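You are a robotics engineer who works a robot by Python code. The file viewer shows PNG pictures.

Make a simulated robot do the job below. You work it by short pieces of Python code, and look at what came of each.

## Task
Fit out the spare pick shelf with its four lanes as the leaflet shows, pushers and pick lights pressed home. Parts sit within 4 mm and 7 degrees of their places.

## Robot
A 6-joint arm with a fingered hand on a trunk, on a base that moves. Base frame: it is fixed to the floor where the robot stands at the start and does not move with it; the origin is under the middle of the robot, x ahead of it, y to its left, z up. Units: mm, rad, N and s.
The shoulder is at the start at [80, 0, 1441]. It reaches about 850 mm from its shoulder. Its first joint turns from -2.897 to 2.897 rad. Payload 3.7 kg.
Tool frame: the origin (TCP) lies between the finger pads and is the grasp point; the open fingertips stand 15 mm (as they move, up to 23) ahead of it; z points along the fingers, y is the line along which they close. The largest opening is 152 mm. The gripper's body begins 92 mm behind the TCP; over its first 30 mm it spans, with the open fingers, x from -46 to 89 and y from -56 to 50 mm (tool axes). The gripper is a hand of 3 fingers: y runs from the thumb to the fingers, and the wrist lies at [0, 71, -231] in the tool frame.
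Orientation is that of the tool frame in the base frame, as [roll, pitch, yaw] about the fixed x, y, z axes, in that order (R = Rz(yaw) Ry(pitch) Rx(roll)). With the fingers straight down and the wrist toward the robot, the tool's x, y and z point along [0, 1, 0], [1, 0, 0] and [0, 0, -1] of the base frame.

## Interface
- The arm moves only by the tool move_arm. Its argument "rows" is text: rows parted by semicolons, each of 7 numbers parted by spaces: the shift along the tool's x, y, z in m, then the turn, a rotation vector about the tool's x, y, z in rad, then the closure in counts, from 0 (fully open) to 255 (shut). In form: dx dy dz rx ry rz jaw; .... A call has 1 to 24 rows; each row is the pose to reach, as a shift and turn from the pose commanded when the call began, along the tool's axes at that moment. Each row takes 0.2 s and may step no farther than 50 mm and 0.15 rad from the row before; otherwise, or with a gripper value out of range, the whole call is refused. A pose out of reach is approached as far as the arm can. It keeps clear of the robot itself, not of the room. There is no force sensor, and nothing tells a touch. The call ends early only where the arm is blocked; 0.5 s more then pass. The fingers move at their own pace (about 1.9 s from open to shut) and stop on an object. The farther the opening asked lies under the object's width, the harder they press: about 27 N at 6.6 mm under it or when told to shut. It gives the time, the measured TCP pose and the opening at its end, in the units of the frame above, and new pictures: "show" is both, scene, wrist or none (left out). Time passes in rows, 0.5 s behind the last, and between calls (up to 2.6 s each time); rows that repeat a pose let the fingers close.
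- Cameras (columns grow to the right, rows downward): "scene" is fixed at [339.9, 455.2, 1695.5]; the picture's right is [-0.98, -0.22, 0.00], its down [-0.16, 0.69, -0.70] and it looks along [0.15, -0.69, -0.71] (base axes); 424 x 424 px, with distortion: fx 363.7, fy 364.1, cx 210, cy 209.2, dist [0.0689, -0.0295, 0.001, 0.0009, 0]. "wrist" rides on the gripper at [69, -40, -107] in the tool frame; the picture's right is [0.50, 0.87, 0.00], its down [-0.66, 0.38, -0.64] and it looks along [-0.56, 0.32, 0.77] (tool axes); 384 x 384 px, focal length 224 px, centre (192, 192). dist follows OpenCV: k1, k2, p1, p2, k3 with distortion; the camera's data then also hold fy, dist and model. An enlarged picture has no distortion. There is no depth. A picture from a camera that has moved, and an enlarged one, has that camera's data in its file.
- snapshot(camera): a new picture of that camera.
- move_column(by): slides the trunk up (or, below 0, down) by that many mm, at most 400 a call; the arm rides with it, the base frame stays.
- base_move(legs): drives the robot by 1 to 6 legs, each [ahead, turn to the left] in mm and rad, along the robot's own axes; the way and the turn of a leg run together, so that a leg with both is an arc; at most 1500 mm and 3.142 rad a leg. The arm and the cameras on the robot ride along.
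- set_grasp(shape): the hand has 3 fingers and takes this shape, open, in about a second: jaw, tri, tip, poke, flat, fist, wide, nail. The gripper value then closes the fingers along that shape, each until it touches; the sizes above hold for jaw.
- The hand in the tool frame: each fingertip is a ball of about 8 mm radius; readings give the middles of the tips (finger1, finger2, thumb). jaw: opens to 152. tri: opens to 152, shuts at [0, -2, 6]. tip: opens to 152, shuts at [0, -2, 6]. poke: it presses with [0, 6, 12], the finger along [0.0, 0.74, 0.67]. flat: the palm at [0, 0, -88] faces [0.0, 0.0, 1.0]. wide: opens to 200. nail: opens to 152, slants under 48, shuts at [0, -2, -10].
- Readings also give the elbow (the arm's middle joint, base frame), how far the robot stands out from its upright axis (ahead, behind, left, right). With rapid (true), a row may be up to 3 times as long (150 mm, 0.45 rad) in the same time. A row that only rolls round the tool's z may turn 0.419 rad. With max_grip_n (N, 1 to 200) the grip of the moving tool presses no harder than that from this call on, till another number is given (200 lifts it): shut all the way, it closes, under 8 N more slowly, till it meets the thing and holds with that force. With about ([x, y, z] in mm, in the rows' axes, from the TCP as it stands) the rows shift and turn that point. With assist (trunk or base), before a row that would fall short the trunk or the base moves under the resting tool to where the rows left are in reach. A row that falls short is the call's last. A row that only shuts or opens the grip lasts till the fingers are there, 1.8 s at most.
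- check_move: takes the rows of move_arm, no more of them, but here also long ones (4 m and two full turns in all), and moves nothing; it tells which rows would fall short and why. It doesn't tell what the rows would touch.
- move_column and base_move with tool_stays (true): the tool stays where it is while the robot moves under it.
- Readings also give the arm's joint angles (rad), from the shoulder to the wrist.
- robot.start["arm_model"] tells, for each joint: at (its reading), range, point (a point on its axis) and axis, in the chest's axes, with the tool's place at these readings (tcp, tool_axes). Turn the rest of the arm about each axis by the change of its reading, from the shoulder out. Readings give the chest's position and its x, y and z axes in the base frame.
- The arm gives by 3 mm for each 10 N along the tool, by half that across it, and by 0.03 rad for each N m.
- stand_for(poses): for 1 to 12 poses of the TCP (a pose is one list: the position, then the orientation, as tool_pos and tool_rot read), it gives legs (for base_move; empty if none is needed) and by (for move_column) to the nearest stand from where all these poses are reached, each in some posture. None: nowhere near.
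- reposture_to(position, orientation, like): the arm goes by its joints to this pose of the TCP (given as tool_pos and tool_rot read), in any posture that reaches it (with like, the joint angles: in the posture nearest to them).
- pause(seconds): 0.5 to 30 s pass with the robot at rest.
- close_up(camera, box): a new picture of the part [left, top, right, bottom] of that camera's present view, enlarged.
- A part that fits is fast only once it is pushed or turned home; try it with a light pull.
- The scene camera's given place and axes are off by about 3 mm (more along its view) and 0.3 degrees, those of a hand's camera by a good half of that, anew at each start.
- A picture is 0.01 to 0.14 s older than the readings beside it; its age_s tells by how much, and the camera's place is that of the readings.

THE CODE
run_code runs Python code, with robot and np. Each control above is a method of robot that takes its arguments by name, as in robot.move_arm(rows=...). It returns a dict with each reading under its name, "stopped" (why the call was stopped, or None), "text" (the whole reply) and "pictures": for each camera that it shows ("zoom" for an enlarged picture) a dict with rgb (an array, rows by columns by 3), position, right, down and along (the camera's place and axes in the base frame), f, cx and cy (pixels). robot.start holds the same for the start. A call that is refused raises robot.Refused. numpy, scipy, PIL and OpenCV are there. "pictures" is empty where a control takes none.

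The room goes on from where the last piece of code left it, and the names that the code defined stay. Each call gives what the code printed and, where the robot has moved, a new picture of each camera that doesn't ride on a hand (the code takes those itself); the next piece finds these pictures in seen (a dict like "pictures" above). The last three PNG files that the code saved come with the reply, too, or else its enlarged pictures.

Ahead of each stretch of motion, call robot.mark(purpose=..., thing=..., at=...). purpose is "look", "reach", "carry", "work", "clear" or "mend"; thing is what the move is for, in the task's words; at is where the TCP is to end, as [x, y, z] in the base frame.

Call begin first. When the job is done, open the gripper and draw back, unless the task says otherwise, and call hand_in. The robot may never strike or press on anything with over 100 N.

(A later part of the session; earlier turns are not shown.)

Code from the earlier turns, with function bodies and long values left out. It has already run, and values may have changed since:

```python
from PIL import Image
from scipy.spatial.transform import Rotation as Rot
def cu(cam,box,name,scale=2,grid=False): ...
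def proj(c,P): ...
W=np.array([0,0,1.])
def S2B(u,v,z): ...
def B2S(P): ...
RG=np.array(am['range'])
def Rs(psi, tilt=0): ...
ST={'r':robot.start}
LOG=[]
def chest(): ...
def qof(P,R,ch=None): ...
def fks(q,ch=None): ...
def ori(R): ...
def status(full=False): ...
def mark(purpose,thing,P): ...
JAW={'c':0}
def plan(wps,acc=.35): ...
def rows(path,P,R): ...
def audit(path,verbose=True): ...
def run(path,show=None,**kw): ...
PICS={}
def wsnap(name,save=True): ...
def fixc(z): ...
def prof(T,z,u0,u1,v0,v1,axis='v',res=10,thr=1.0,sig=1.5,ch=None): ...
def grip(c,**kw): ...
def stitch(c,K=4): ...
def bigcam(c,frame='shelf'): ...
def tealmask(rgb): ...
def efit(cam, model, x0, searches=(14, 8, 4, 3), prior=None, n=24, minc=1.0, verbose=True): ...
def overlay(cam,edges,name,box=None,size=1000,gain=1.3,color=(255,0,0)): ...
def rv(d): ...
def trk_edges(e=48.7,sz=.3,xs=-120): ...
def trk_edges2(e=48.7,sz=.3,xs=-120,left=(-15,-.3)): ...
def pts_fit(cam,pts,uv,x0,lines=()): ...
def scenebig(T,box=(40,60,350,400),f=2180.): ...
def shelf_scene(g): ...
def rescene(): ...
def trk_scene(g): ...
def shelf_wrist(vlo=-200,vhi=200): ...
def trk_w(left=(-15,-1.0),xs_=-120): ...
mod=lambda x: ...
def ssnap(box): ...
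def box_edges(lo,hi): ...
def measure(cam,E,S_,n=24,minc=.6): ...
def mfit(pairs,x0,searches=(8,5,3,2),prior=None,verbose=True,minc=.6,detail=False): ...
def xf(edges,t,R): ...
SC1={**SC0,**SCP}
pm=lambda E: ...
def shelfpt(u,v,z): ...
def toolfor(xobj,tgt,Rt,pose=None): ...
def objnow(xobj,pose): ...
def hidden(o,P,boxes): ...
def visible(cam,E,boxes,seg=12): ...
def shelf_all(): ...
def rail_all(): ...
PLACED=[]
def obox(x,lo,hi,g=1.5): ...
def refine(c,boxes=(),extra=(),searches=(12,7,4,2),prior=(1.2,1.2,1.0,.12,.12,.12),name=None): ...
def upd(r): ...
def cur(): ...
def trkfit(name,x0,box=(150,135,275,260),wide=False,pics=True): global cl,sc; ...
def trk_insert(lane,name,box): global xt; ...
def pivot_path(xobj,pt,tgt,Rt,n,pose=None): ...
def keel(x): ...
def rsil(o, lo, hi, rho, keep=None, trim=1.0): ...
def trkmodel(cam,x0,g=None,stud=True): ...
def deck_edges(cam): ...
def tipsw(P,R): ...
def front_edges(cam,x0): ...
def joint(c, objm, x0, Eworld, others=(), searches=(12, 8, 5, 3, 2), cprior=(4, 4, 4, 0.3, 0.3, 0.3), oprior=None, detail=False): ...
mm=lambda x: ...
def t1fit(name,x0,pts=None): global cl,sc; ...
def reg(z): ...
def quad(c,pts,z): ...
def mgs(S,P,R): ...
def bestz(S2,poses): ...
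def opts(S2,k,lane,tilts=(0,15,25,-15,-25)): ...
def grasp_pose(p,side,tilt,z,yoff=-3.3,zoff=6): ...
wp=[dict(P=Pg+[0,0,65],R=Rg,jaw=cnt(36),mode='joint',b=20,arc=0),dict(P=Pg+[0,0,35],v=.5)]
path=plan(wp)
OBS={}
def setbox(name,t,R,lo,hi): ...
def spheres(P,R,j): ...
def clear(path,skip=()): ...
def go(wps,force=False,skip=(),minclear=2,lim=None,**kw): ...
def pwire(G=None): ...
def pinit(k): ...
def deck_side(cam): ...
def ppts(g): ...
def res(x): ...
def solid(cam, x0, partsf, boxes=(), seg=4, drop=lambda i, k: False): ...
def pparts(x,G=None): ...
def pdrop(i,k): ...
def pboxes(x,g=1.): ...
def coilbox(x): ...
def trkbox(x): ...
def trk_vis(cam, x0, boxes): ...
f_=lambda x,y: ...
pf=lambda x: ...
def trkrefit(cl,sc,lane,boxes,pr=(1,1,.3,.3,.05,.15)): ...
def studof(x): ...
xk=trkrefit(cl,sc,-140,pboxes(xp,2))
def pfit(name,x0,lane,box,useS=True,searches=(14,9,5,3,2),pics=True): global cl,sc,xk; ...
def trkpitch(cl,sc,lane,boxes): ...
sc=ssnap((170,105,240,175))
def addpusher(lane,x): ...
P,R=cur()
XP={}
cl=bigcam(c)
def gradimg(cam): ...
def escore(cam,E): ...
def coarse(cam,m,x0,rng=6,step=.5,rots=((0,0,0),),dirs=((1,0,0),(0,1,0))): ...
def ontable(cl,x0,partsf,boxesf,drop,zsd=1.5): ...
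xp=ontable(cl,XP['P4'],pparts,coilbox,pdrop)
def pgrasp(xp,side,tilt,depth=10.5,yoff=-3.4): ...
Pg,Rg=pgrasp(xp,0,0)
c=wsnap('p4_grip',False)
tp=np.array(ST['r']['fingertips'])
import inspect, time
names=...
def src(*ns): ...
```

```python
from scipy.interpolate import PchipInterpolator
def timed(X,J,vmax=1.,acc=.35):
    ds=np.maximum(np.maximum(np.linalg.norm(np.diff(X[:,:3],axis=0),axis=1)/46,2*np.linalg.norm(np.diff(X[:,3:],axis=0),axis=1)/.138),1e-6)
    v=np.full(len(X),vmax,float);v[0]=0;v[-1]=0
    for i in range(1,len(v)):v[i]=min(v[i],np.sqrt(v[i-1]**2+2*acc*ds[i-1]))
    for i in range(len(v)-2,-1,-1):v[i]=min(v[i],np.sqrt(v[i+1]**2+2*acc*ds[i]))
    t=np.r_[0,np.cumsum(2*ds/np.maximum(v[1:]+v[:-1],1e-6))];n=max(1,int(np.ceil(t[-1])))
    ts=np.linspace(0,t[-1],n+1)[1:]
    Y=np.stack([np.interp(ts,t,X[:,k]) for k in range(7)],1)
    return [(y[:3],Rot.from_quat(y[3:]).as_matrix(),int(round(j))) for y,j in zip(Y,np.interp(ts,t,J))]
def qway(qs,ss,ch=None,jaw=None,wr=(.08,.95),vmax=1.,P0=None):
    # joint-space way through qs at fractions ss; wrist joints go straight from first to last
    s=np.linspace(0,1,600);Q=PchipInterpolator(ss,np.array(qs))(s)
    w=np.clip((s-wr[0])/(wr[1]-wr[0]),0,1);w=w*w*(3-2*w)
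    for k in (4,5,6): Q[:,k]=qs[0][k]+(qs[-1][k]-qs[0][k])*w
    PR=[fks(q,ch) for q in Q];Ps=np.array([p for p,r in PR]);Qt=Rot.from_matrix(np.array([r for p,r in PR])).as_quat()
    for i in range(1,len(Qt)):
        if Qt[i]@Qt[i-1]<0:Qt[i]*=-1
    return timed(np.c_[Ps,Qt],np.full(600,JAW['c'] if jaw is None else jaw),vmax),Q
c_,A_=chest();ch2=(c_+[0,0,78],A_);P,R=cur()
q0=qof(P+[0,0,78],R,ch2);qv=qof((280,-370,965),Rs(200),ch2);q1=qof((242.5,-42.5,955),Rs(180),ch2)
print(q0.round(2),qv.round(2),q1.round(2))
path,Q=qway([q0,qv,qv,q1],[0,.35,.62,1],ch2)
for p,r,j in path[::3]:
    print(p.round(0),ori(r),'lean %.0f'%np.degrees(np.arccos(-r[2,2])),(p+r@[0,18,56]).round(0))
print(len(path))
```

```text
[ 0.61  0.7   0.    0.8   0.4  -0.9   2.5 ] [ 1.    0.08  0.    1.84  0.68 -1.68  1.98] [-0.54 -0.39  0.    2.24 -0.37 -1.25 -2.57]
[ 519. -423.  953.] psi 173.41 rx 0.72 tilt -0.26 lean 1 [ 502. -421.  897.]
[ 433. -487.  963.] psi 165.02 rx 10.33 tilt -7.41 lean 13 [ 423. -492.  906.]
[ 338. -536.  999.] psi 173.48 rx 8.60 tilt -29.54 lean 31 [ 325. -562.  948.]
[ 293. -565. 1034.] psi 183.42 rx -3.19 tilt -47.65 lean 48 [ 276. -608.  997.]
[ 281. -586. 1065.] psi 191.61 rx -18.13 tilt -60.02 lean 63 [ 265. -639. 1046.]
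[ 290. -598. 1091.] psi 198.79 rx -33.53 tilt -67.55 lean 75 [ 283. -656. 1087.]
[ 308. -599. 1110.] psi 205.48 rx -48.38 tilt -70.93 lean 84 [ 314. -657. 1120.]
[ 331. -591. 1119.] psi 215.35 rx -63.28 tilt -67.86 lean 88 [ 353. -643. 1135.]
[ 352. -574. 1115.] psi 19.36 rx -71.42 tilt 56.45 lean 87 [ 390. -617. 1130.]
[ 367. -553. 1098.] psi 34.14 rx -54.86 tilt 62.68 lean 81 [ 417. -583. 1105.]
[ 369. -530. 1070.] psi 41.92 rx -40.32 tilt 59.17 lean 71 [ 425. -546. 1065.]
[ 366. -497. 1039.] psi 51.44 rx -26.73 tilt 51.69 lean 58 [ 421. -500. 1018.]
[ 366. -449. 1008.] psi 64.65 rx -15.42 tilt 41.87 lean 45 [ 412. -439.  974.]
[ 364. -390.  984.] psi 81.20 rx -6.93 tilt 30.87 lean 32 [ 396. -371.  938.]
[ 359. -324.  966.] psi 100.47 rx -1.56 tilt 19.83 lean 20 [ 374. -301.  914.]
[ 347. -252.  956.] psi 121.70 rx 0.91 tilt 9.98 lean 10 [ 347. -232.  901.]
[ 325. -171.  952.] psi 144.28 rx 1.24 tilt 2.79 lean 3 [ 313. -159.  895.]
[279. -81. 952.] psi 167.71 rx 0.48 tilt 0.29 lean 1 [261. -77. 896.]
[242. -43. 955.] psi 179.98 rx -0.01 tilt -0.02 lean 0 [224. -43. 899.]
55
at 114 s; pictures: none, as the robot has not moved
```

```python
def qway(qs,ss,ch=None,jaw=None,wr=(.08,.95),vmax=1.,dip=-1.9):
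    s=np.linspace(0,1,600);Q=PchipInterpolator(ss,np.array(qs))(s)
    w=np.clip((s-wr[0])/(wr[1]-wr[0]),0,1);w=w*w*(3-2*w)
    for k in (4,5,6): Q[:,k]=qs[0][k]+(qs[-1][k]-qs[0][k])*w
    if dip is not None:
        b=np.sin(np.pi*w)**1.0;Q[:,5]=Q[:,5]*(1-b)+dip*b
    PR=[fks(q,ch) for q in Q];Ps=np.array([p for p,r in PR]);Qt=Rot.from_matrix(np.array([r for p,r in PR])).as_quat()
    for i in range(1,len(Qt)):
        if Qt[i]@Qt[i-1]<0:Qt[i]*=-1
    return timed(np.c_[Ps,Qt],np.full(600,JAW['c'] if jaw is None else jaw),vmax),Q
for via in [(280,-370,975),(300,-330,975)]:
  qv=qof(via,Rs(200),ch2)
  path,Q=qway([q0,qv,qv,q1],[0,.35,.62,1],ch2)
  for p,r,j in path[::3]:
    print(p.round(0),ori(r),'lean %.0f'%np.degrees(np.arccos(-r[2,2])),(p+r@[0,18,56]).round(0))
  print(len(path))
```

```text
[ 520. -423.  954.] psi 173.42 rx 0.78 tilt -0.29 lean 1 [ 502. -421.  897.]
[ 436. -486.  968.] psi 165.45 rx 10.22 tilt -7.17 lean 12 [ 427. -491.  911.]
[ 322. -504.  982.] psi 176.81 rx 0.96 tilt -22.38 lean 22 [ 304. -524.  930.]
[ 264. -504.  990.] psi 192.13 rx -14.25 tilt -28.77 lean 32 [ 240. -537.  947.]
[ 240. -504.  993.] psi 211.29 rx -27.81 tilt -27.26 lean 39 [ 220. -547.  957.]
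[ 239. -503.  992.] psi 235.68 rx -37.20 tilt -20.16 lean 42 [ 229. -552.  961.]
[ 250. -497.  990.] psi 263.27 rx -41.73 tilt -11.45 lean 43 [ 255. -548.  962.]
[ 267. -486.  989.] psi 291.03 rx -43.00 tilt -4.11 lean 43 [ 290. -533.  961.]
[ 287. -472.  989.] psi 318.36 rx -43.17 tilt 2.18 lean 43 [ 324. -508.  961.]
[ 301. -457.  990.] psi 346.09 rx -42.02 tilt 9.37 lean 43 [ 348. -478.  961.]
[ 307. -443.  989.] psi 13.22 rx -37.54 tilt 16.94 lean 41 [ 357. -449.  957.]
[ 313. -420.  983.] psi 37.45 rx -30.00 tilt 21.37 lean 37 [ 359. -412.  948.]
[ 321. -388.  976.] psi 59.15 rx -21.36 tilt 21.78 lean 30 [ 358. -368.  934.]
[ 329. -349.  968.] psi 79.81 rx -13.09 tilt 18.93 lean 23 [ 352. -323.  920.]
[ 335. -301.  961.] psi 100.61 rx -6.16 tilt 13.89 lean 15 [ 343. -275.  909.]
[ 336. -242.  957.] psi 122.22 rx -1.27 tilt 7.92 lean 8 [ 332. -222.  902.]
[ 324. -168.  955.] psi 144.80 rx 1.15 tilt 2.67 lean 3 [ 312. -156.  899.]
[279. -79. 954.] psi 168.00 rx 0.72 tilt 0.43 lean 1 [262. -75. 898.]
[242. -43. 955.] psi 179.98 rx -0.01 tilt -0.02 lean 0 [224. -43. 899.]
55
[ 520. -422.  953.] psi 173.55 rx 1.01 tilt -0.41 lean 1 [ 503. -420.  897.]
[ 429. -458.  971.] psi 171.06 rx 10.38 tilt -10.73 lean 15 [ 419. -467.  914.]
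[ 337. -461.  984.] psi 186.29 rx -1.76 tilt -24.89 lean 25 [ 320. -486.  934.]
[ 291. -461.  991.] psi 202.54 rx -16.88 tilt -29.70 lean 34 [ 273. -499.  950.]
[ 274. -462.  994.] psi 222.82 rx -30.04 tilt -26.91 lean 40 [ 262. -509.  960.]
[ 276. -460.  993.] psi 248.31 rx -38.81 tilt -19.05 lean 43 [ 276. -511.  963.]
[ 288. -451.  991.] psi 276.61 rx -42.74 tilt -10.14 lean 44 [ 304. -500.  963.]
[ 305. -437.  990.] psi 304.82 rx -43.76 tilt -2.73 lean 44 [ 337. -477.  962.]
[ 321. -419.  991.] psi 332.80 rx -43.70 tilt 4.13 lean 44 [ 365. -447.  963.]
[ 332. -403.  991.] psi 1.14 rx -41.68 tilt 12.03 lean 43 [ 382. -414.  962.]
[ 335. -388.  989.] psi 27.98 rx -35.85 tilt 19.31 lean 41 [ 384. -383.  957.]
[ 337. -364.  983.] psi 51.50 rx -27.40 tilt 22.59 lean 35 [ 379. -346.  945.]
[ 338. -332.  975.] psi 72.75 rx -18.32 tilt 21.73 lean 28 [ 368. -306.  931.]
[ 339. -294.  967.] psi 93.38 rx -10.02 tilt 17.69 lean 20 [ 354. -266.  918.]
[ 337. -248.  962.] psi 114.52 rx -3.50 tilt 11.70 lean 12 [ 339. -224.  908.]
[ 329. -189.  959.] psi 136.70 rx 0.50 tilt 5.34 lean 5 [ 320. -173.  903.]
[ 299. -110.  956.] psi 159.90 rx 1.40 tilt 0.98 lean 2 [ 284. -103.  900.]
[247. -46. 955.] psi 178.61 rx 0.09 tilt 0.04 lean 0 [229. -46. 899.]
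53
at 114 s; pictures: none, as the robot has not moved
```

```python
def spinseq(Pa,Ra,Pb,Rb,via,ch=None,ss=(0,.35,.62,1),wr=(.08,.95),dip=-1.9):
    qa,qb=qof(Pa,Ra,ch),qof(Pb,Rb,ch);qv=qof(via[0],via[1],ch)
    s=np.linspace(0,1,600);Q=PchipInterpolator(ss,np.array([qa,qv,qv,qb]))(s)
    w=np.clip((s-wr[0])/(wr[1]-wr[0]),0,1);w=w*w*(3-2*w)
    for k in (4,5,6): Q[:,k]=qa[k]+(qb[k]-qa[k])*w
    if dip is not None:
        b=np.sin(np.pi*w);Q[:,5]=Q[:,5]*(1-b)+dip*b
    return [fks(q,ch) for q in Q[1:]]
def dense(wps,blend=25):
    P,R=cur(); j=JAW['c']; Ps=[P];Rs_=[R];Js=[j];Vs=[wps[0].get('v',1)];corner=[]
    for w in wps:
        P1=np.array(w.get('P',P),float);R1=w.get('R',R);j1=w.get('jaw',j);v=w.get('v',1)
        if w.get('mode')=='spin':
            sq=spinseq(P,R,P1,R1,w['via'],**w.get('kw',{}))
            for s,(p_,r_) in zip(np.linspace(0,1,len(sq)+1)[1:],sq):
                Ps.append(p_+W*w.get('arc',0)*np.sin(np.pi*s));Rs_.append(r_);Js.append(j+(j1-j)*s);Vs.append(v)
        elif w.get('mode')=='joint':
            qa,qb=qof(P,R),qof(P1,R1); n=300
            for s in np.linspace(0,1,n+1)[1:]:
                q=qa+(qb-qa)*s
                if w.get('dip') is not None: b=np.sin(np.pi*s);q[5]=q[5]*(1-b)+w['dip']*b
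                p_,r_=fks(q)
                p_=p_+W*w.get('arc',0)*np.sin(np.pi*s)
                Ps.append(p_);Rs_.append(r_);Js.append(j+(j1-j)*s);Vs.append(v)
        else:
            rv_=Rot.from_matrix(R1@R.T).as_rotvec()
            n=int(max(np.linalg.norm(P1-P),np.linalg.norm(rv_)*300,2)*2)
            for s in np.linspace(0,1,n+1)[1:]:
                Ps.append(P+(P1-P)*s);Rs_.append(Rot.from_rotvec(rv_*s).as_matrix()@R);Js.append(j+(j1-j)*s);Vs.append(v)
        corner.append((len(Ps)-1,w.get('b',blend)))
        P,R,j=P1,R1,j1
    Ps=np.array(Ps);Q=Rot.from_matrix(np.array(Rs_)).as_quat()
    for i in range(1,len(Q)):
        if Q[i]@Q[i-1]<0:Q[i]*=-1
    d=np.maximum(np.linalg.norm(np.diff(Ps,axis=0),axis=1),2*300*np.linalg.norm(np.diff(Q,axis=0),axis=1));s=np.r_[0,np.cumsum(d)]
    X=np.c_[Ps,Q];X0=X.copy();idx=[0]+[c[0] for c in corner]
    for k,(i,b) in enumerate(corner[:-1]):
        b=min(b,(s[i]-s[idx[k]])*.5,(s[idx[k+2]]-s[i])*.5)
        if b<1:continue
        i0,i1=np.searchsorted(s,[s[i]-b,s[i]+b]);i1=min(i1,len(s)-1)
        t=((s[i0:i1+1]-s[i0])/(s[i1]-s[i0]))[:,None]
        X[i0:i1+1]=(1-t)**2*X0[i0]+2*t*(1-t)*X0[i]+t*t*X0[i1]
    X[:,3:]/=np.linalg.norm(X[:,3:],axis=1)[:,None]
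    return X,np.array(Js),np.array(Vs,float)
def carryclear(path,pts,skip=()):
    # pts: points of the carried thing in the tool frame
    out={}
    for i,(P,R,j) in enumerate(path):
        S_=P+np.array(pts,float)@R.T
        for k,(t,Rb,lo,hi) in OBS.items():
            if k in skip:continue
            l=(S_-t)@Rb;d=np.linalg.norm(np.maximum(np.maximum(lo-l,l-hi),0),axis=1).min()
            if d<out.get(k,(1e9,))[0]:out[k]=(round(float(d)),i)
    w=sorted(out.items(),key=lambda x:x[1][0])[:4];print('carried',w);return w[0][1][0]
def boxpts(x,lo,hi,pose=None,step=8):
    P,R=pose or cur();g=np.stack(np.meshgrid(*[np.linspace(l,h,max(2,int((h-l)/step)+1)) for l,h in zip(lo,hi)]),-1).reshape(-1,3)
    return (x[:3]+g@rv(x[3:6]).T-P)@R
pose_g=cur();HP=boxpts(XP['P4'],(-18,-16,0),(13,16,62))
mark('carry','pusher',(243,-42,927))
upd(robot.move_column(by=78));status()
c=wsnap('p4lift')
wps=[dict(P=(247,-46,1000),R=Rs(180),mode='spin',via=((300,-330,985),Rs(200)),b=40),dict(P=(242,-42.5,946),v=.6)]
path=plan(wps);audit(path);clear(path);carryclear(path,HP)
```

```text
t 115.8 stopped None | P [ 525.6 -416.4  952.5] psi 174.22 rx 0.03 tilt 0.17 | open 6.4 q [0.609, 0.703, 0.0, 0.794, 0.394, -0.899, 2.503]
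   S [  34. -130. 1475.] h 1.2 tips [[6.7, 2.2, 4.7], [-6.5, 3.1, 4.7], [0.0, -12.4, 5.7]]
rows 55 min margin 0.11 at 23 elbow min 0.85 max dq 0.24 zmin 946 end q [-0.55 -0.4   0.    2.22 -0.38 -1.23 -2.56]
clearance [('post', (19, 0, 18)), ('roomwall', (27, 0, 12)), ('pu-140', (53, 49, 0)), ('trk-40', (60, 54, 0))]
carried [('trk-40', (16, 54)), ('wall', (26, 54)), ('pub-140', (29, 49)), ('pu-140', (38, 50))]
at 116 s; pictures: scene, w.png
```

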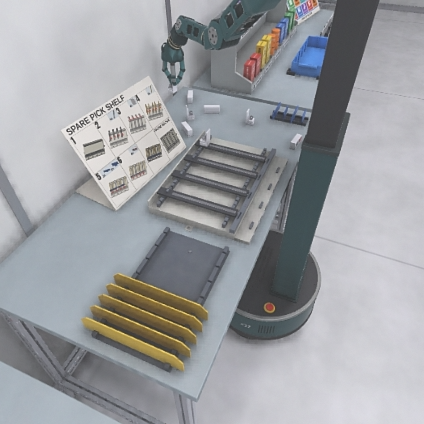

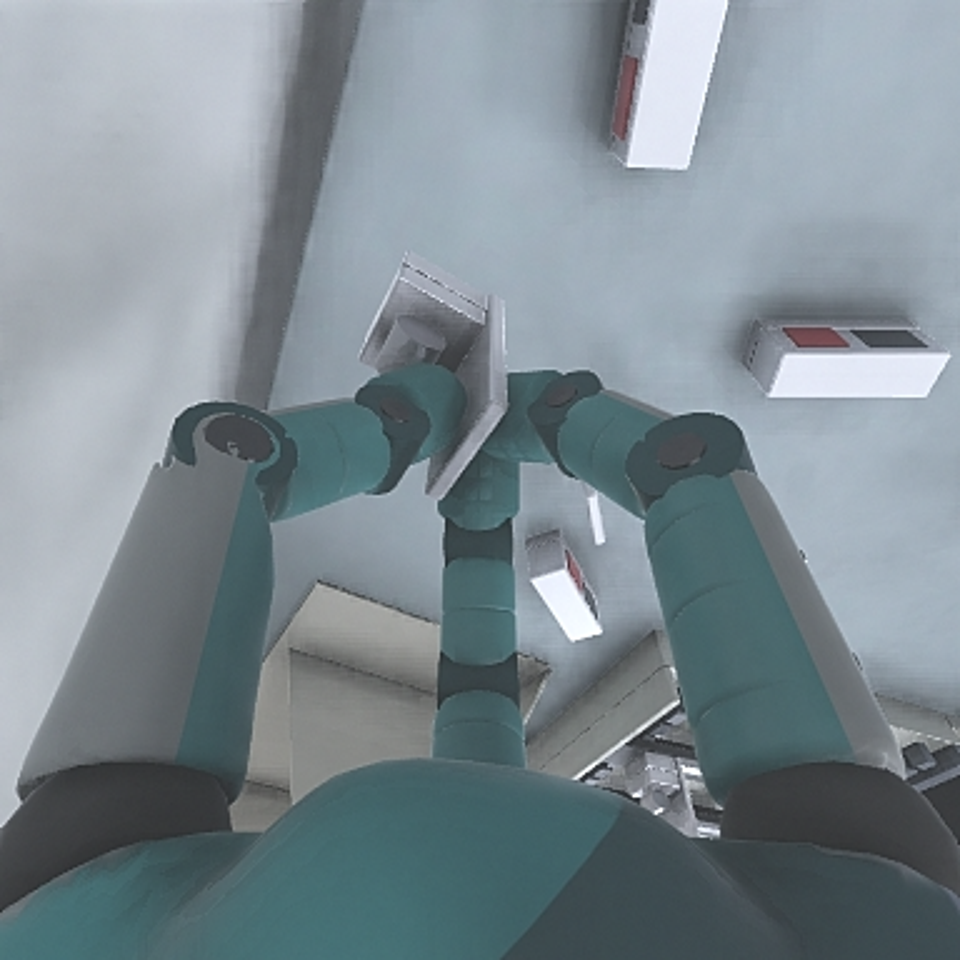

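```python
x4=objnow(XP['P4'],pose_g);pose1=cur()
r=run(path);status()
x0=objnow(x4,pose1);print(x0.round(1))
q=proj(SC1,[255,-42,890]);print(q)
sq=proj(dict(robot.start['pictures']['scene']),S2B(255,-42,890))[0];print(sq)
SB=[int(sq[0])-35,int(sq[1])-35,int(sq[0])+35,int(sq[1])+35]
x=pfit('p4h',x0,-40,SB)
```

```text
t 128.4 stopped None | P [242.5 -43.7 954.3] psi 179.83 rx -0.15 tilt -0.23 | open 7.7 q [-0.539, -0.389, 0.0, 2.246, -0.368, -1.265, -2.576]
   S [  34. -130. 1475.] h 1.2 tips [[6.4, 2.8, 4.0], [-6.5, 3.1, 4.7], [-0.4, -11.4, 4.9]]
[265.4 -46.3 895.1  -0.4   0.1  -0.4]
[[929.56649815 566.46354325]]
[193.01888205 154.99440069]
fit [-1.8   0.18 -0.04 -0.12 -0.18  0.05] sd [0.04 0.03 0.1  0.02 0.02 0.01] n [186] mad [0.12]
fit [262.99 -43.44 897.56   6.17   4.14   1.68] sd [0.09 0.08 0.14 0.13 0.12 0.22] n [41, 50] mad [0.56, 0.26]
fit [156.76 -42.62 870.62  -0.24  -0.06   0.24] sd [0.04 0.02 0.05 0.22 0.03 0.02] n [103, 98] mad [0.14, 0.16]
pusher - stud [ 0.39 -1.27 26.82] [6.17 4.14 1.68]
at 128 s; pictures: scene, a.png, b.png
```

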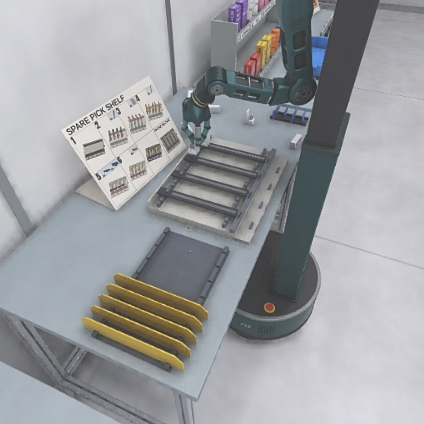

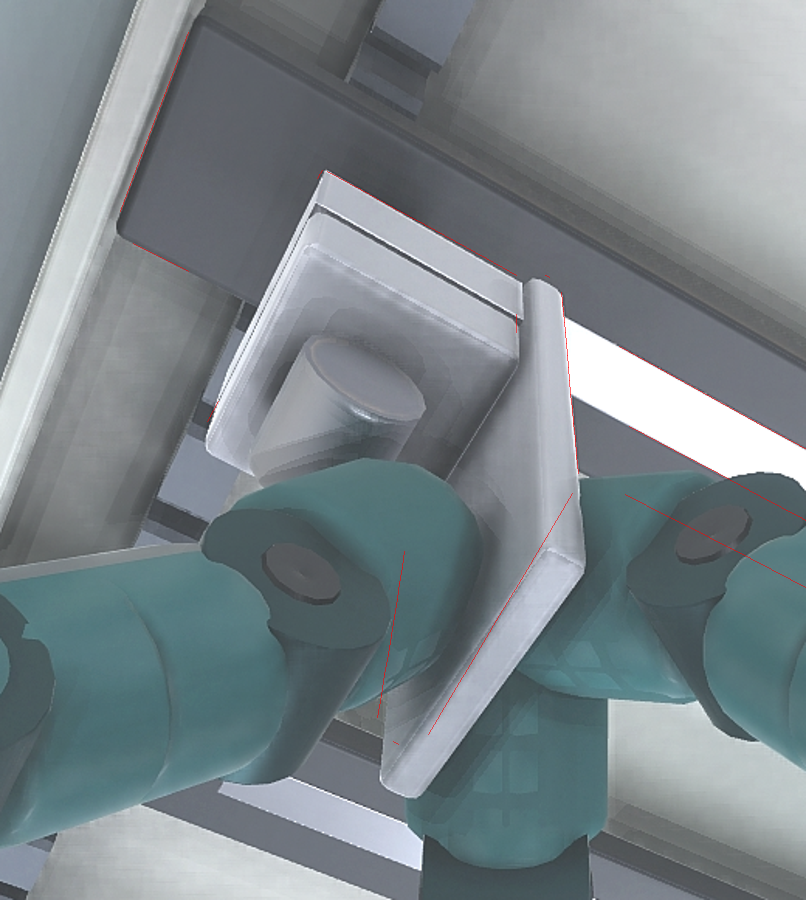

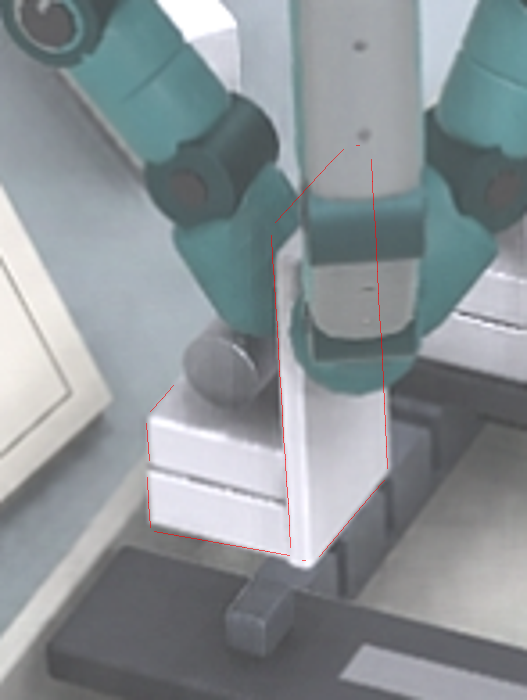

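```python
q=proj(cl,x[:3]+[-5,0,15])[0].astype(int);s_=900/580
uv=np.array([(325,170),(522,283),(565,560),(395,790),(545,283)])/s_+[q[0]-260,q[1]-260]
x1=pts_fit(cl,[(13,-14,0),(-13,-14,0),(-15.5,-15.6,61.6),(-15.5,15.6,61.6),(-15.5,-15.7,0.3)],uv,x0)
def pfit2(x,searches=(6,4,3,2)):
    ms=[(cm,solid(cm,x,pparts,coilbox(x),drop=pdrop)) for cm in (cl,sc) if cm is not None]
    x=mfit(ms,x,searches=searches,prior=[9,9,3,9,9,9],minc=1.)
    print('pusher - stud',(x[:3]-studof(xk)).round(2),x[3:].round(2))
    q=proj(cl,x[:3]+[-5,0,15])[0].astype(int)
    overlay(cl,ms[0][1](x),'a',box=[q[0]-260,q[1]-260,q[0]+260,q[1]+320],size=900,gain=1.2)
    if sc is not None:overlay(sc,ms[1][1](x),'b',size=700,gain=1.3)
    return x
x=pfit2(x1)
P,R=cur();print(P,ori(R),R.T@(x[:3]-P))
```

```text
pnp [263.41 -43.52 897.29   0.12  -0.08  -1.17] 1.0
fit [263.42 -44.13 898.8    0.4    0.29  -0.65] sd [0.03 0.05 0.1  0.13 0.06 0.11] n [67, 54] mad [0.13, 0.42]
pusher - stud [ 0.82 -1.96 28.05] [ 0.4   0.29 -0.65]
[244.33180329 -43.86904387 954.33857639] psi 179.79 rx -0.32 tilt -0.10 [  0.0891793  -19.40743146  55.4340595 ]
at 128 s; pictures: a.png, b.png
```

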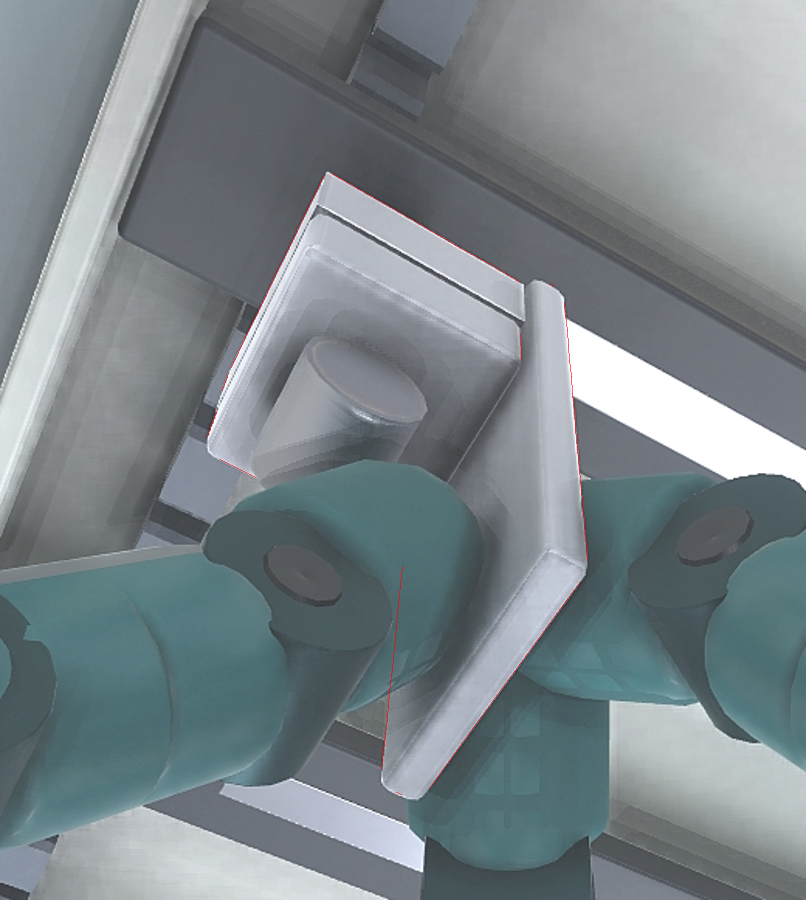

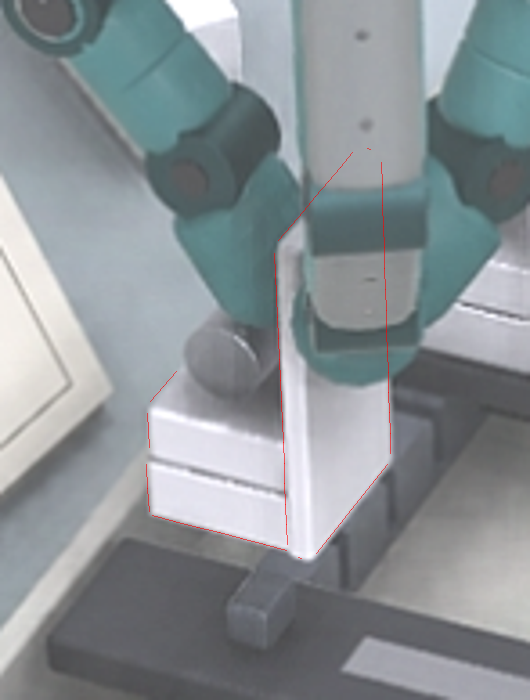

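```python
def pfit(name,x0,lane,box,useS=True,searches=(9,6,4,3,2),pics=True,tight=False):
    global cl,sc,xk
    c=wsnap(name,False);stitch(c);pr=c['pose'];c['pose_read']=pr
    cl=refine(c,pboxes(x0,4),extra=deck_edges(bigcam(c)),searches=(25,16,8,4,2),prior=(3,3,3,.2,.2,.2));ST['pose']=c['pose']
    x0=objnow(x0,pr);sc=ssnap(box) if useS else None
    m=solid(cl,x0,pparts,coilbox(x0),drop=pdrop)
    x=coarse(cl,m,x0,1.5 if tight else 4,.5,[(0,0,0)] if tight else [(0,0,a) for a in (-2,0,2)])
    x=mfit([(cl,solid(cl,x,pparts,coilbox(x),drop=pdrop))],x,searches=searches[:2],prior=[3,3,1,2,2,2],minc=1.,verbose=False)
    ms=[(cm,solid(cm,x,pparts,coilbox(x),drop=pdrop)) for cm in (cl,sc) if cm is not None]
    x=mfit(ms,x,searches=searches[2:],prior=[9,9,3,9,9,9],minc=1.)
    xk=trkrefit(cl,sc,lane,pboxes(x,2));print('pusher - stud',(x[:3]-studof(xk)).round(2),x[3:].round(2))
    if pics:
        q=proj(cl,x[:3]+[-5,0,15])[0].astype(int)
        overlay(cl,ms[0][1](x)+trk_vis(cl,xk,pboxes(x,2))(xk),'a',box=[q[0]-260,q[1]-260,q[0]+260,q[1]+320],size=700,gain=1.2)
        if useS: overlay(sc,ms[1][1](x),'b',size=600,gain=1.3)
    return x
def line(Pt,Rt,n,extra=0):
    P,R=cur();r_=Rot.from_matrix(Rt@R.T).as_rotvec();o=[]
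    for s in np.linspace(0,1,n+1)[1:]:
        s=s*s*(3-2*s);o.append((P+(np.array(Pt)-P)*s,Rot.from_rotvec(r_*s).as_matrix()@R,JAW['c']))
    return o+o[-1:]*extra
Pt,Rt=toolfor(x,studof(xk)+[0,0,11.5],rv([0,0,xk[5]]))
xt=np.r_[studof(xk)+[0,0,11.5],0,0,xk[5]]
P0,R0_=cur();xin=(R0_.T@(x[:3]-P0),R0_.T@rv(x[3:]))
def inhand(xin):
    P,R=cur();return np.r_[P+R@xin[0],np.degrees(Rot.from_matrix(R@xin[1]).as_rotvec())]
def keep(x):
    P,R=cur();return (R.T@(x[:3]-P),R.T@rv(x[3:6]))
run(line(Pt,Rt,4));status()
x=pfit('p4a',inhand(xin),-40,SB,tight=True)
```

```text
t 129.3 stopped None | P [242.6 -43.8 954.5] psi 179.83 rx -0.15 tilt -0.23 | open 7.7 q [-0.538, -0.389, 0.0, 2.248, -0.368, -1.265, -2.576]
   S [  34. -130. 1475.] h 1.2 tips [[6.4, 2.8, 4.0], [-6.5, 3.1, 4.7], [-0.4, -11.4, 4.9]]
fit [-1.88  0.21  0.01 -0.15 -0.16  0.05] sd [0.05 0.04 0.11 0.02 0.02 0.01] n [172] mad [0.11]
fit [263.54 -44.26 898.97   0.46   0.3   -0.65] sd [0.03 0.05 0.1  0.12 0.06 0.11] n [61, 54] mad [0.1, 0.44]
fit [156.8  -42.62 870.63  -0.27  -0.06   0.24] sd [0.04 0.02 0.05 0.21 0.03 0.02] n [101, 101] mad [0.12, 0.15]
pusher - stud [ 0.89 -2.09 28.24] [ 0.46  0.3  -0.65]
at 129 s; pictures: scene, a.png, b.png
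```

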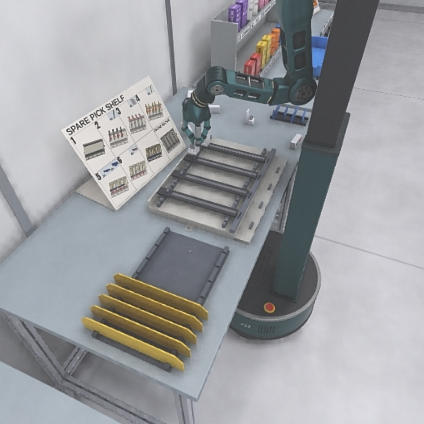

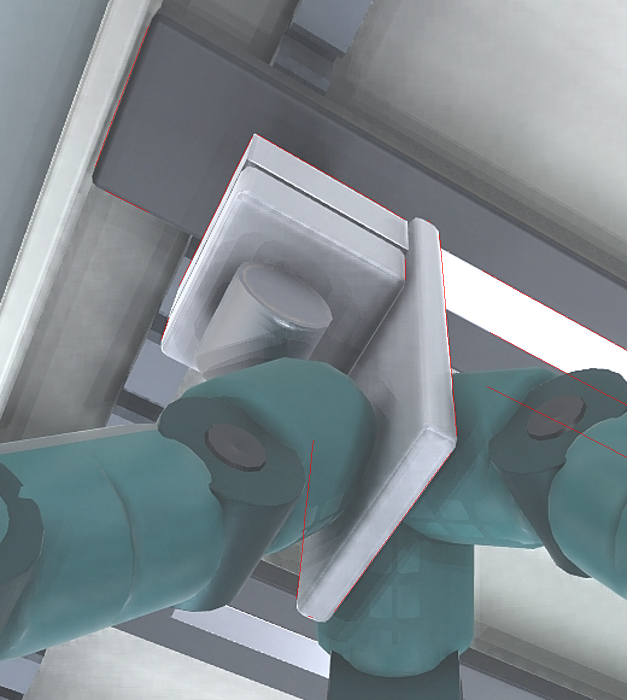

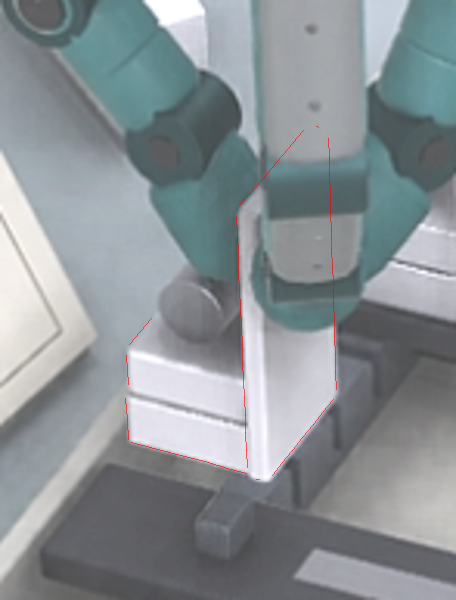

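```python
print(ST['r']['text'][:1500])
P,R=cur()
print(robot.check_move(rows=rows(line(Pt,Rt,4),P,R))['text'][:900])
print(RG)
```

```text
t: 129.3
tool_pos: [623.4, -580.1, 954.5]
tool_rot: [3.139, -0.004, -1.761]
opening: 7.7
shape: jaw
fingertips: [[6.4, 2.8, 4.0], [-6.5, 3.1, 4.7], [-0.4, -11.4, 4.9]]
joint angles: [-0.538, -0.389, 0.0, 2.248, -0.368, -1.265, -2.576]
elbow: [313.0, -658.2, 1146.0]
out of reach, approached as far as the arm can: row 2 (row 2: the arm would meet the robot's body; short by 8.0 mm and 0.017 rad)
joints allow a turn about the tool's z of: [1.047, 0.0]
trunk travel left (down, up): [-837.0, 3.0]
robot x, y, heading: [324.0, -611.3, -0.162]
stands out: [351.0, 268.0, 304.0, 304.0]
chest position: [323.8, -612.6, 1474.8]
chest axes: [[0.9862, -0.1655, 0.0], [0.1655, 0.9862, 0.0], [0.0, 0.0, 1.0]]
would fall short: row 2, 3, 4 (row 2: the arm would meet the robot's body; short by 8.0 mm and 0.017 rad; the last pose is in reach with the trunk moved by -50.0 mm; with assist the robot looks for a place from which the rows are in reach)
fingertips at the last pose, as now bent (base frame): [[618.0, -583.0, 934.0], [620.0, -571.0, 933.0], [633.0, -580.0, 933.0]]
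[[-2.86234  2.86234]
 [-1.15192  2.16421]
 [ 0.       0.     ]
 [ 0.03491  2.56563]
 [-2.86234  2.86234]
 [-2.00713  0.95993]
 [-3.00197  3.00197]]
at 129 s; pictures: scene
```

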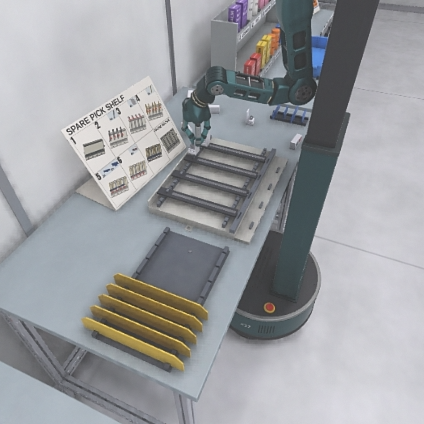

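```python
c_,A_=chest()
for dz in (0,-15,-30,-40,-50,-60,-70):
    ch=(c_+[0,0,dz],A_);print(dz,[qof((243.5,-42,z),Rs(180.7),ch).round(2) for z in (954,938,920)])
for t in (0,5,10,15):print(t,qof((243.5,-42,925),Rs(180.7,t)).round(2))
print(LOG[-1].keys())
```

```text
0 [array([-0.54, -0.39,  0.  ,  2.24, -0.36, -1.25, -2.59]), array([-0.54, -0.4 ,  0.  ,  2.18, -0.37, -1.19, -2.56]), array([-0.54, -0.4 ,  0.  ,  2.12, -0.38, -1.13, -2.54])]
-15 [array([-0.54, -0.38,  0.  ,  2.29, -0.35, -1.31, -2.61]), array([-0.54, -0.39,  0.  ,  2.24, -0.36, -1.25, -2.59]), array([-0.54, -0.4 ,  0.  ,  2.17, -0.37, -1.18, -2.56])]
-30 [array([-0.54, -0.37,  0.  ,  2.34, -0.35, -1.37, -2.63]), array([-0.54, -0.38,  0.  ,  2.29, -0.35, -1.3 , -2.61]), array([-0.54, -0.39,  0.  ,  2.23, -0.36, -1.23, -2.58])]
-40 [array([-0.54, -0.36,  0.  ,  2.38, -0.35, -1.41, -2.65]), array([-0.54, -0.38,  0.  ,  2.32, -0.35, -1.34, -2.62]), array([-0.54, -0.39,  0.  ,  2.26, -0.36, -1.27, -2.6 ])]
-50 [array([-0.54, -0.35,  0.  ,  2.41, -0.34, -1.45, -2.66]), array([-0.54, -0.37,  0.  ,  2.36, -0.35, -1.38, -2.64]), array([-0.54, -0.38,  0.  ,  2.3 , -0.35, -1.31, -2.61])]
-60 [array([-0.54, -0.34,  0.  ,  2.44, -0.34, -1.49, -2.68]), array([-0.54, -0.36,  0.  ,  2.39, -0.34, -1.42, -2.65]), array([-0.54, -0.37,  0.  ,  2.33, -0.35, -1.35, -2.63])]
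-70 [array([-0.54, -0.32,  0.  ,  2.47, -0.34, -1.53, -2.69]), array([-0.54, -0.34,  0.  ,  2.42, -0.34, -1.46, -2.67]), array([-0.54, -0.37,  0.  ,  2.36, -0.35, -1.39, -2.64])]
0 [-0.54 -0.4   0.    2.14 -0.38 -1.14 -2.54]
5 [-0.43 -0.43  0.    2.15 -0.24 -1.06 -2.63]
10 [-0.3  -0.45  0.    2.15 -0.08 -0.99 -2.75]
15 [-0.17 -0.47  0.    2.15  0.1  -0.95 -2.89]
dict_keys(['stopped', 't', 'tool_pos', 'tool_rot', 'opening', 'shape', 'fingertips', 'joint angles', 'elbow', 'out of reach, approached as far as the arm can', "joints allow a turn about the tool's z of", 'trunk travel left (down, up)', 'robot x, y, heading', 'stands out', 'chest position', 'chest axes'])
at 129 s; pictures: none, as the robot has not moved
```

```python
def run(path,show=None,check=True,**kw):
    P,R=cur(); k=int(np.ceil(len(path)/24)); n=int(np.ceil(len(path)/k))
    if check:
        sub=path[::-1][::k][::-1];ck=robot.check_move(rows=rows(sub,P,R))['text']
        if 'fall short' in ck and 'none' not in ck.split('\n')[0].lower(): raise RuntimeError(ck[:500])
    for i in range(0,len(path),n):
        part=path[i:i+n]; a=dict(kw)
        if show and i+n>=len(path): a['show']=show
        r=upd(robot.move_arm(rows=rows(part,P,R),**a)); JAW['c']=part[-1][2]
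        bad=[(k_,v) for k_,v in r.items() if k_.startswith('out of reach')]
        if r['stopped'] or bad: print('STOPPED',r['stopped'],bad);raise RuntimeError('short')
        P,R=part[-1][:2]
    return r
print(robot.check_move(rows='0 0 -0.01 0 0 0 255')['text'])
xin=keep(x);off=cur()[0]-B2S(ST['r']['tool_pos'])
upd(robot.move_column(by=-62,tool_stays=True));status()
x=pfit('p4b',inhand(xin),-40,SB,tight=False,pics=False)
xin=keep(x)
Pt,Rt=toolfor(x,studof(xk)+[0,0,11.5],rv([0,0,xk[5]]))
print(robot.check_move(rows=rows([(Pt,Rt,255),(Pt-[0,0,19],Rt,255)],*cur()))['text'])
```

```text
every row is in reach
fingertips at the last pose, as now bent (base frame): [[619.0, -585.0, 961.0], [621.0, -574.0, 960.0], [634.0, -582.0, 960.0]]
t 130.9 stopped None | P [242.2 -44.2 954.7] psi 179.83 rx -0.15 tilt -0.11 | open 7.7 q [-0.538, -0.339, 0.0, 2.442, -0.351, -1.496, -2.665]
   S [  33. -130. 1416.] h 1.2 tips [[6.4, 2.8, 4.0], [-6.5, 3.1, 4.7], [-0.4, -11.4, 4.9]]
fit [-1.4   0.2   0.07 -0.08 -0.08  0.1 ] sd [0.05 0.03 0.11 0.02 0.02 0.01] n [170] mad [0.16]
fit [262.89 -44.63 899.31   0.53   0.18  -0.75] sd [0.03 0.04 0.09 0.11 0.06 0.11] n [62, 59] mad [0.12, 0.1]
fit [156.39 -42.59 870.55  -0.3   -0.11   0.2 ] sd [0.04 0.02 0.04 0.22 0.03 0.02] n [104, 98] mad [0.17, 0.17]
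pusher - stud [ 0.65 -2.41 28.56] [ 0.53  0.18 -0.75]
every row is in reach
fingertips at the last pose, as now bent (base frame): [[619.0, -583.0, 915.0], [621.0, -571.0, 914.0], [634.0, -579.0, 914.0]]
at 131 s; pictures: scene, 1083_zoom.png, 1084_zoom.png, 1085_zoom.png
```

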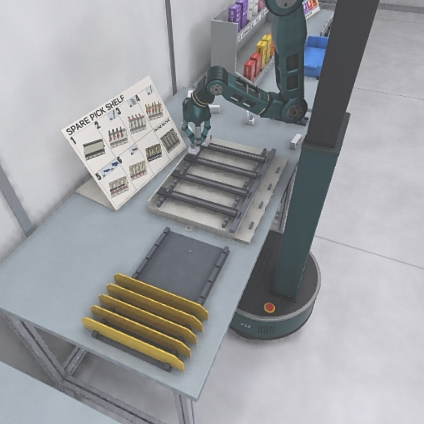

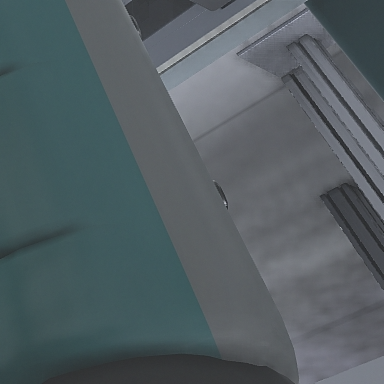

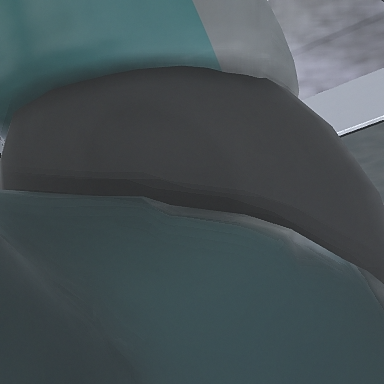

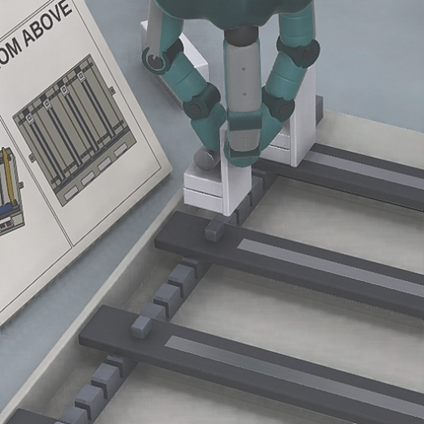

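```python
run(line(Pt,Rt,4));status()
x=pfit('p4a',inhand(xin),-40,SB,tight=True)
```

```text
t 132.2 stopped None | P [240.6 -41.7 937.1] psi 180.98 rx -0.09 tilt -0.69 | open 7.7 q [-0.559, -0.36, 0.0, 2.384, -0.361, -1.424, -2.642]
   S [  33. -130. 1416.] h 1.2 tips [[6.4, 2.8, 4.0], [-6.5, 3.1, 4.7], [-0.4, -11.4, 4.9]]
fit [-1.94 -0.07 -0.02 -0.15  0.    0.14] sd [0.04 0.03 0.1  0.02 0.03 0.01] n [161] mad [0.14]
fit [261.98 -42.04 881.85  -0.16   0.02   0.44] sd [0.03 0.04 0.09 0.13 0.06 0.12] n [61, 64] mad [0.14, 0.24]
fit [156.32 -42.61 870.66  -0.12  -0.05   0.21] sd [0.04 0.03 0.06 0.22 0.05 0.03] n [84, 76] mad [0.17, 0.17]
pusher - stud [-0.18  0.19 11.1 ] [-0.16  0.02  0.44]
at 132 s; pictures: scene, a.png, b.png
```

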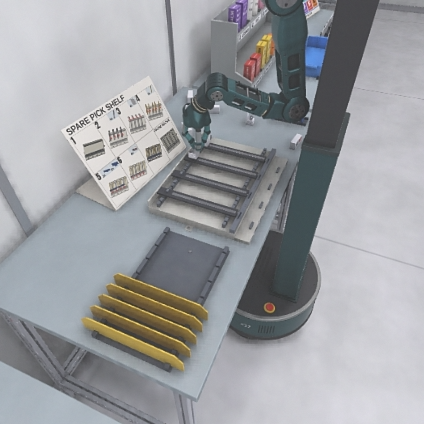

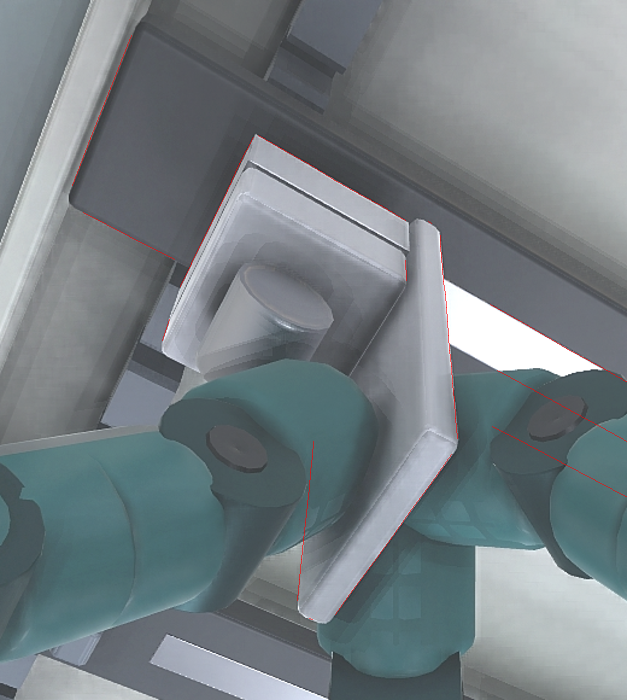

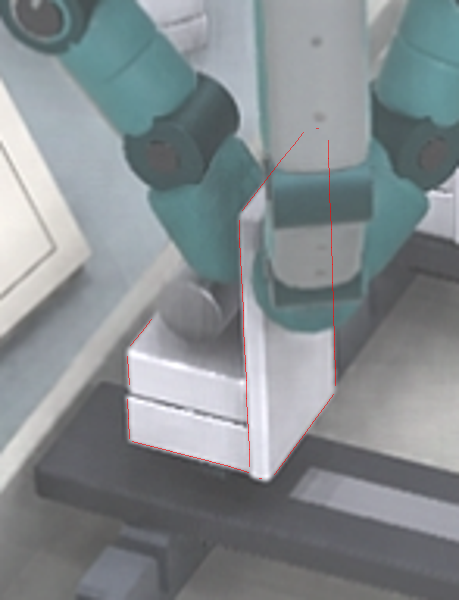

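```python
xin=keep(x);P,R=cur();d=studof(xk)-x[:3]
mark('work','pusher',P+d)
pa=line(P+d+[0,0,-1],R,5)
pa+=[(P+d+[0,0,-1-k],R,255) for k in (2,4,5.5,5.5)]
run(pa);status()
xs=inhand(xin);xs[2]=871
x=pfit('p4c',xs,-40,SB,tight=False)
```

```text
t 134.6 stopped None | P [241.4 -42.6 927.4] psi 181.27 rx 0.32 tilt -0.52 | open 8.8 q [-0.555, -0.372, 0.0, 2.342, -0.363, -1.367, -2.625]
   S [  32. -129. 1418.] h 1.2 tips [[6.4, 2.8, 4.0], [-4.6, 3.0, 4.3], [-0.4, -11.4, 4.9]]
fit [-0.49 -0.2  -1.87 -0.37  1.    0.26] sd [0.05 0.06 0.17 0.03 0.04 0.02] n [98] mad [0.35]
fit [262.23 -41.83 872.54  -0.7   -1.96  -0.34] sd [0.04 0.06 0.13 0.16 0.09 0.15] n [62, 57] mad [0.43, 0.49]
fit [156.84 -42.17 871.12   0.13  -0.15   0.57] sd [0.04 0.04 0.06 0.26 0.04 0.03] n [72, 71] mad [0.24, 0.19]
pusher - stud [-0.45 -0.73  1.15] [-0.7  -1.96 -0.34]
at 135 s; pictures: scene, a.png, b.png
```

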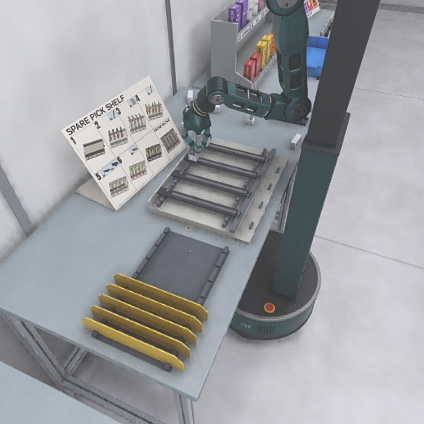

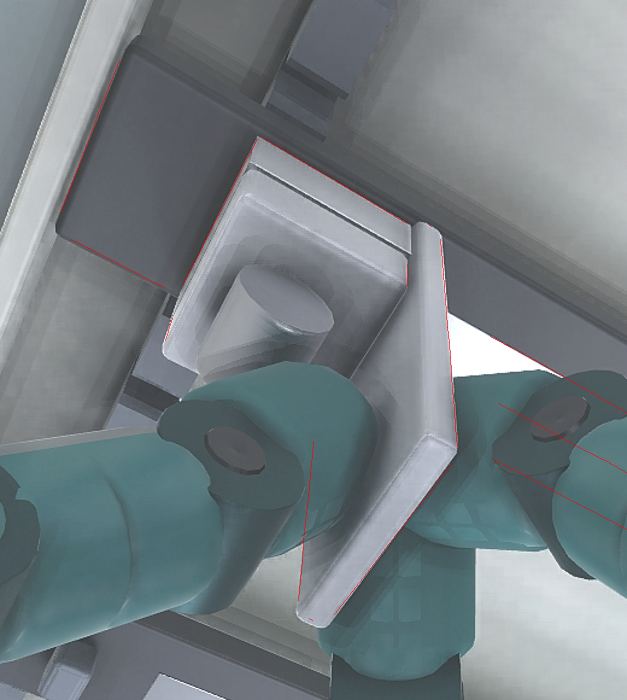

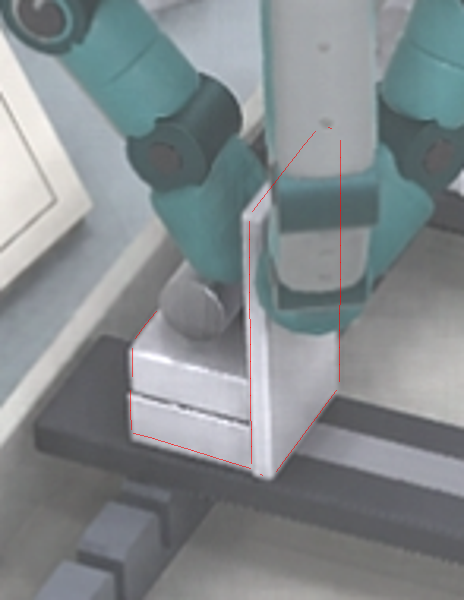

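```python
c=PICS['p4c'];xs=np.r_[262.2,-42.2,871.5,0,0,0]
cl=refine(c,pboxes(xs,4),extra=deck_edges(bigcam(c)),searches=(16,10,6,4,2),prior=(2,2,.5,.1,.1,.1));ST['pose']=c['pose']
xk=trkrefit(cl,sc,-40,pboxes(xs,2))
for cams in ([sc],[cl],[cl,sc]):
    ms=[(cm,solid(cm,xs,pparts,coilbox(xs),drop=pdrop)) for cm in cams]
    x=mfit(ms,xs,searches=(6,4,3,2),prior=[.5,.5,3,2,2,2] if len(cams)==1 else [9,9,3,9,9,9],minc=1.)
overlay(cl,cl['E'],'a',size=900,gain=1.2)
z=cu('scene',[180,145,210,175],'b',2)
```

```text
fit [-2.07 -0.76  1.83 -0.08 -0.1   0.18] sd [0.03 0.03 0.1  0.02 0.02 0.01] n [153] mad [0.1]
fit [156.98 -42.64 870.71   0.05  -0.01   0.27] sd [0.03 0.03 0.05 0.23 0.04 0.02] n [78, 75] mad [0.18, 0.14]
fit [262.46 -42.06 871.34  -0.72   0.04   1.  ] sd [0.19 0.31 0.35 0.69 0.39 0.38] n [60] mad [0.17]
fit [262.91 -42.18 870.81  -0.2    0.     0.39] sd [0.04 0.08 0.24 0.15 0.1  0.13] n [62] mad [0.1]
fit [262.9  -42.23 870.94  -0.18   0.06   0.53] sd [0.03 0.04 0.09 0.13 0.07 0.12] n [60, 61] mad [0.13, 0.23]
at 135 s; pictures: a.png, b.png
```

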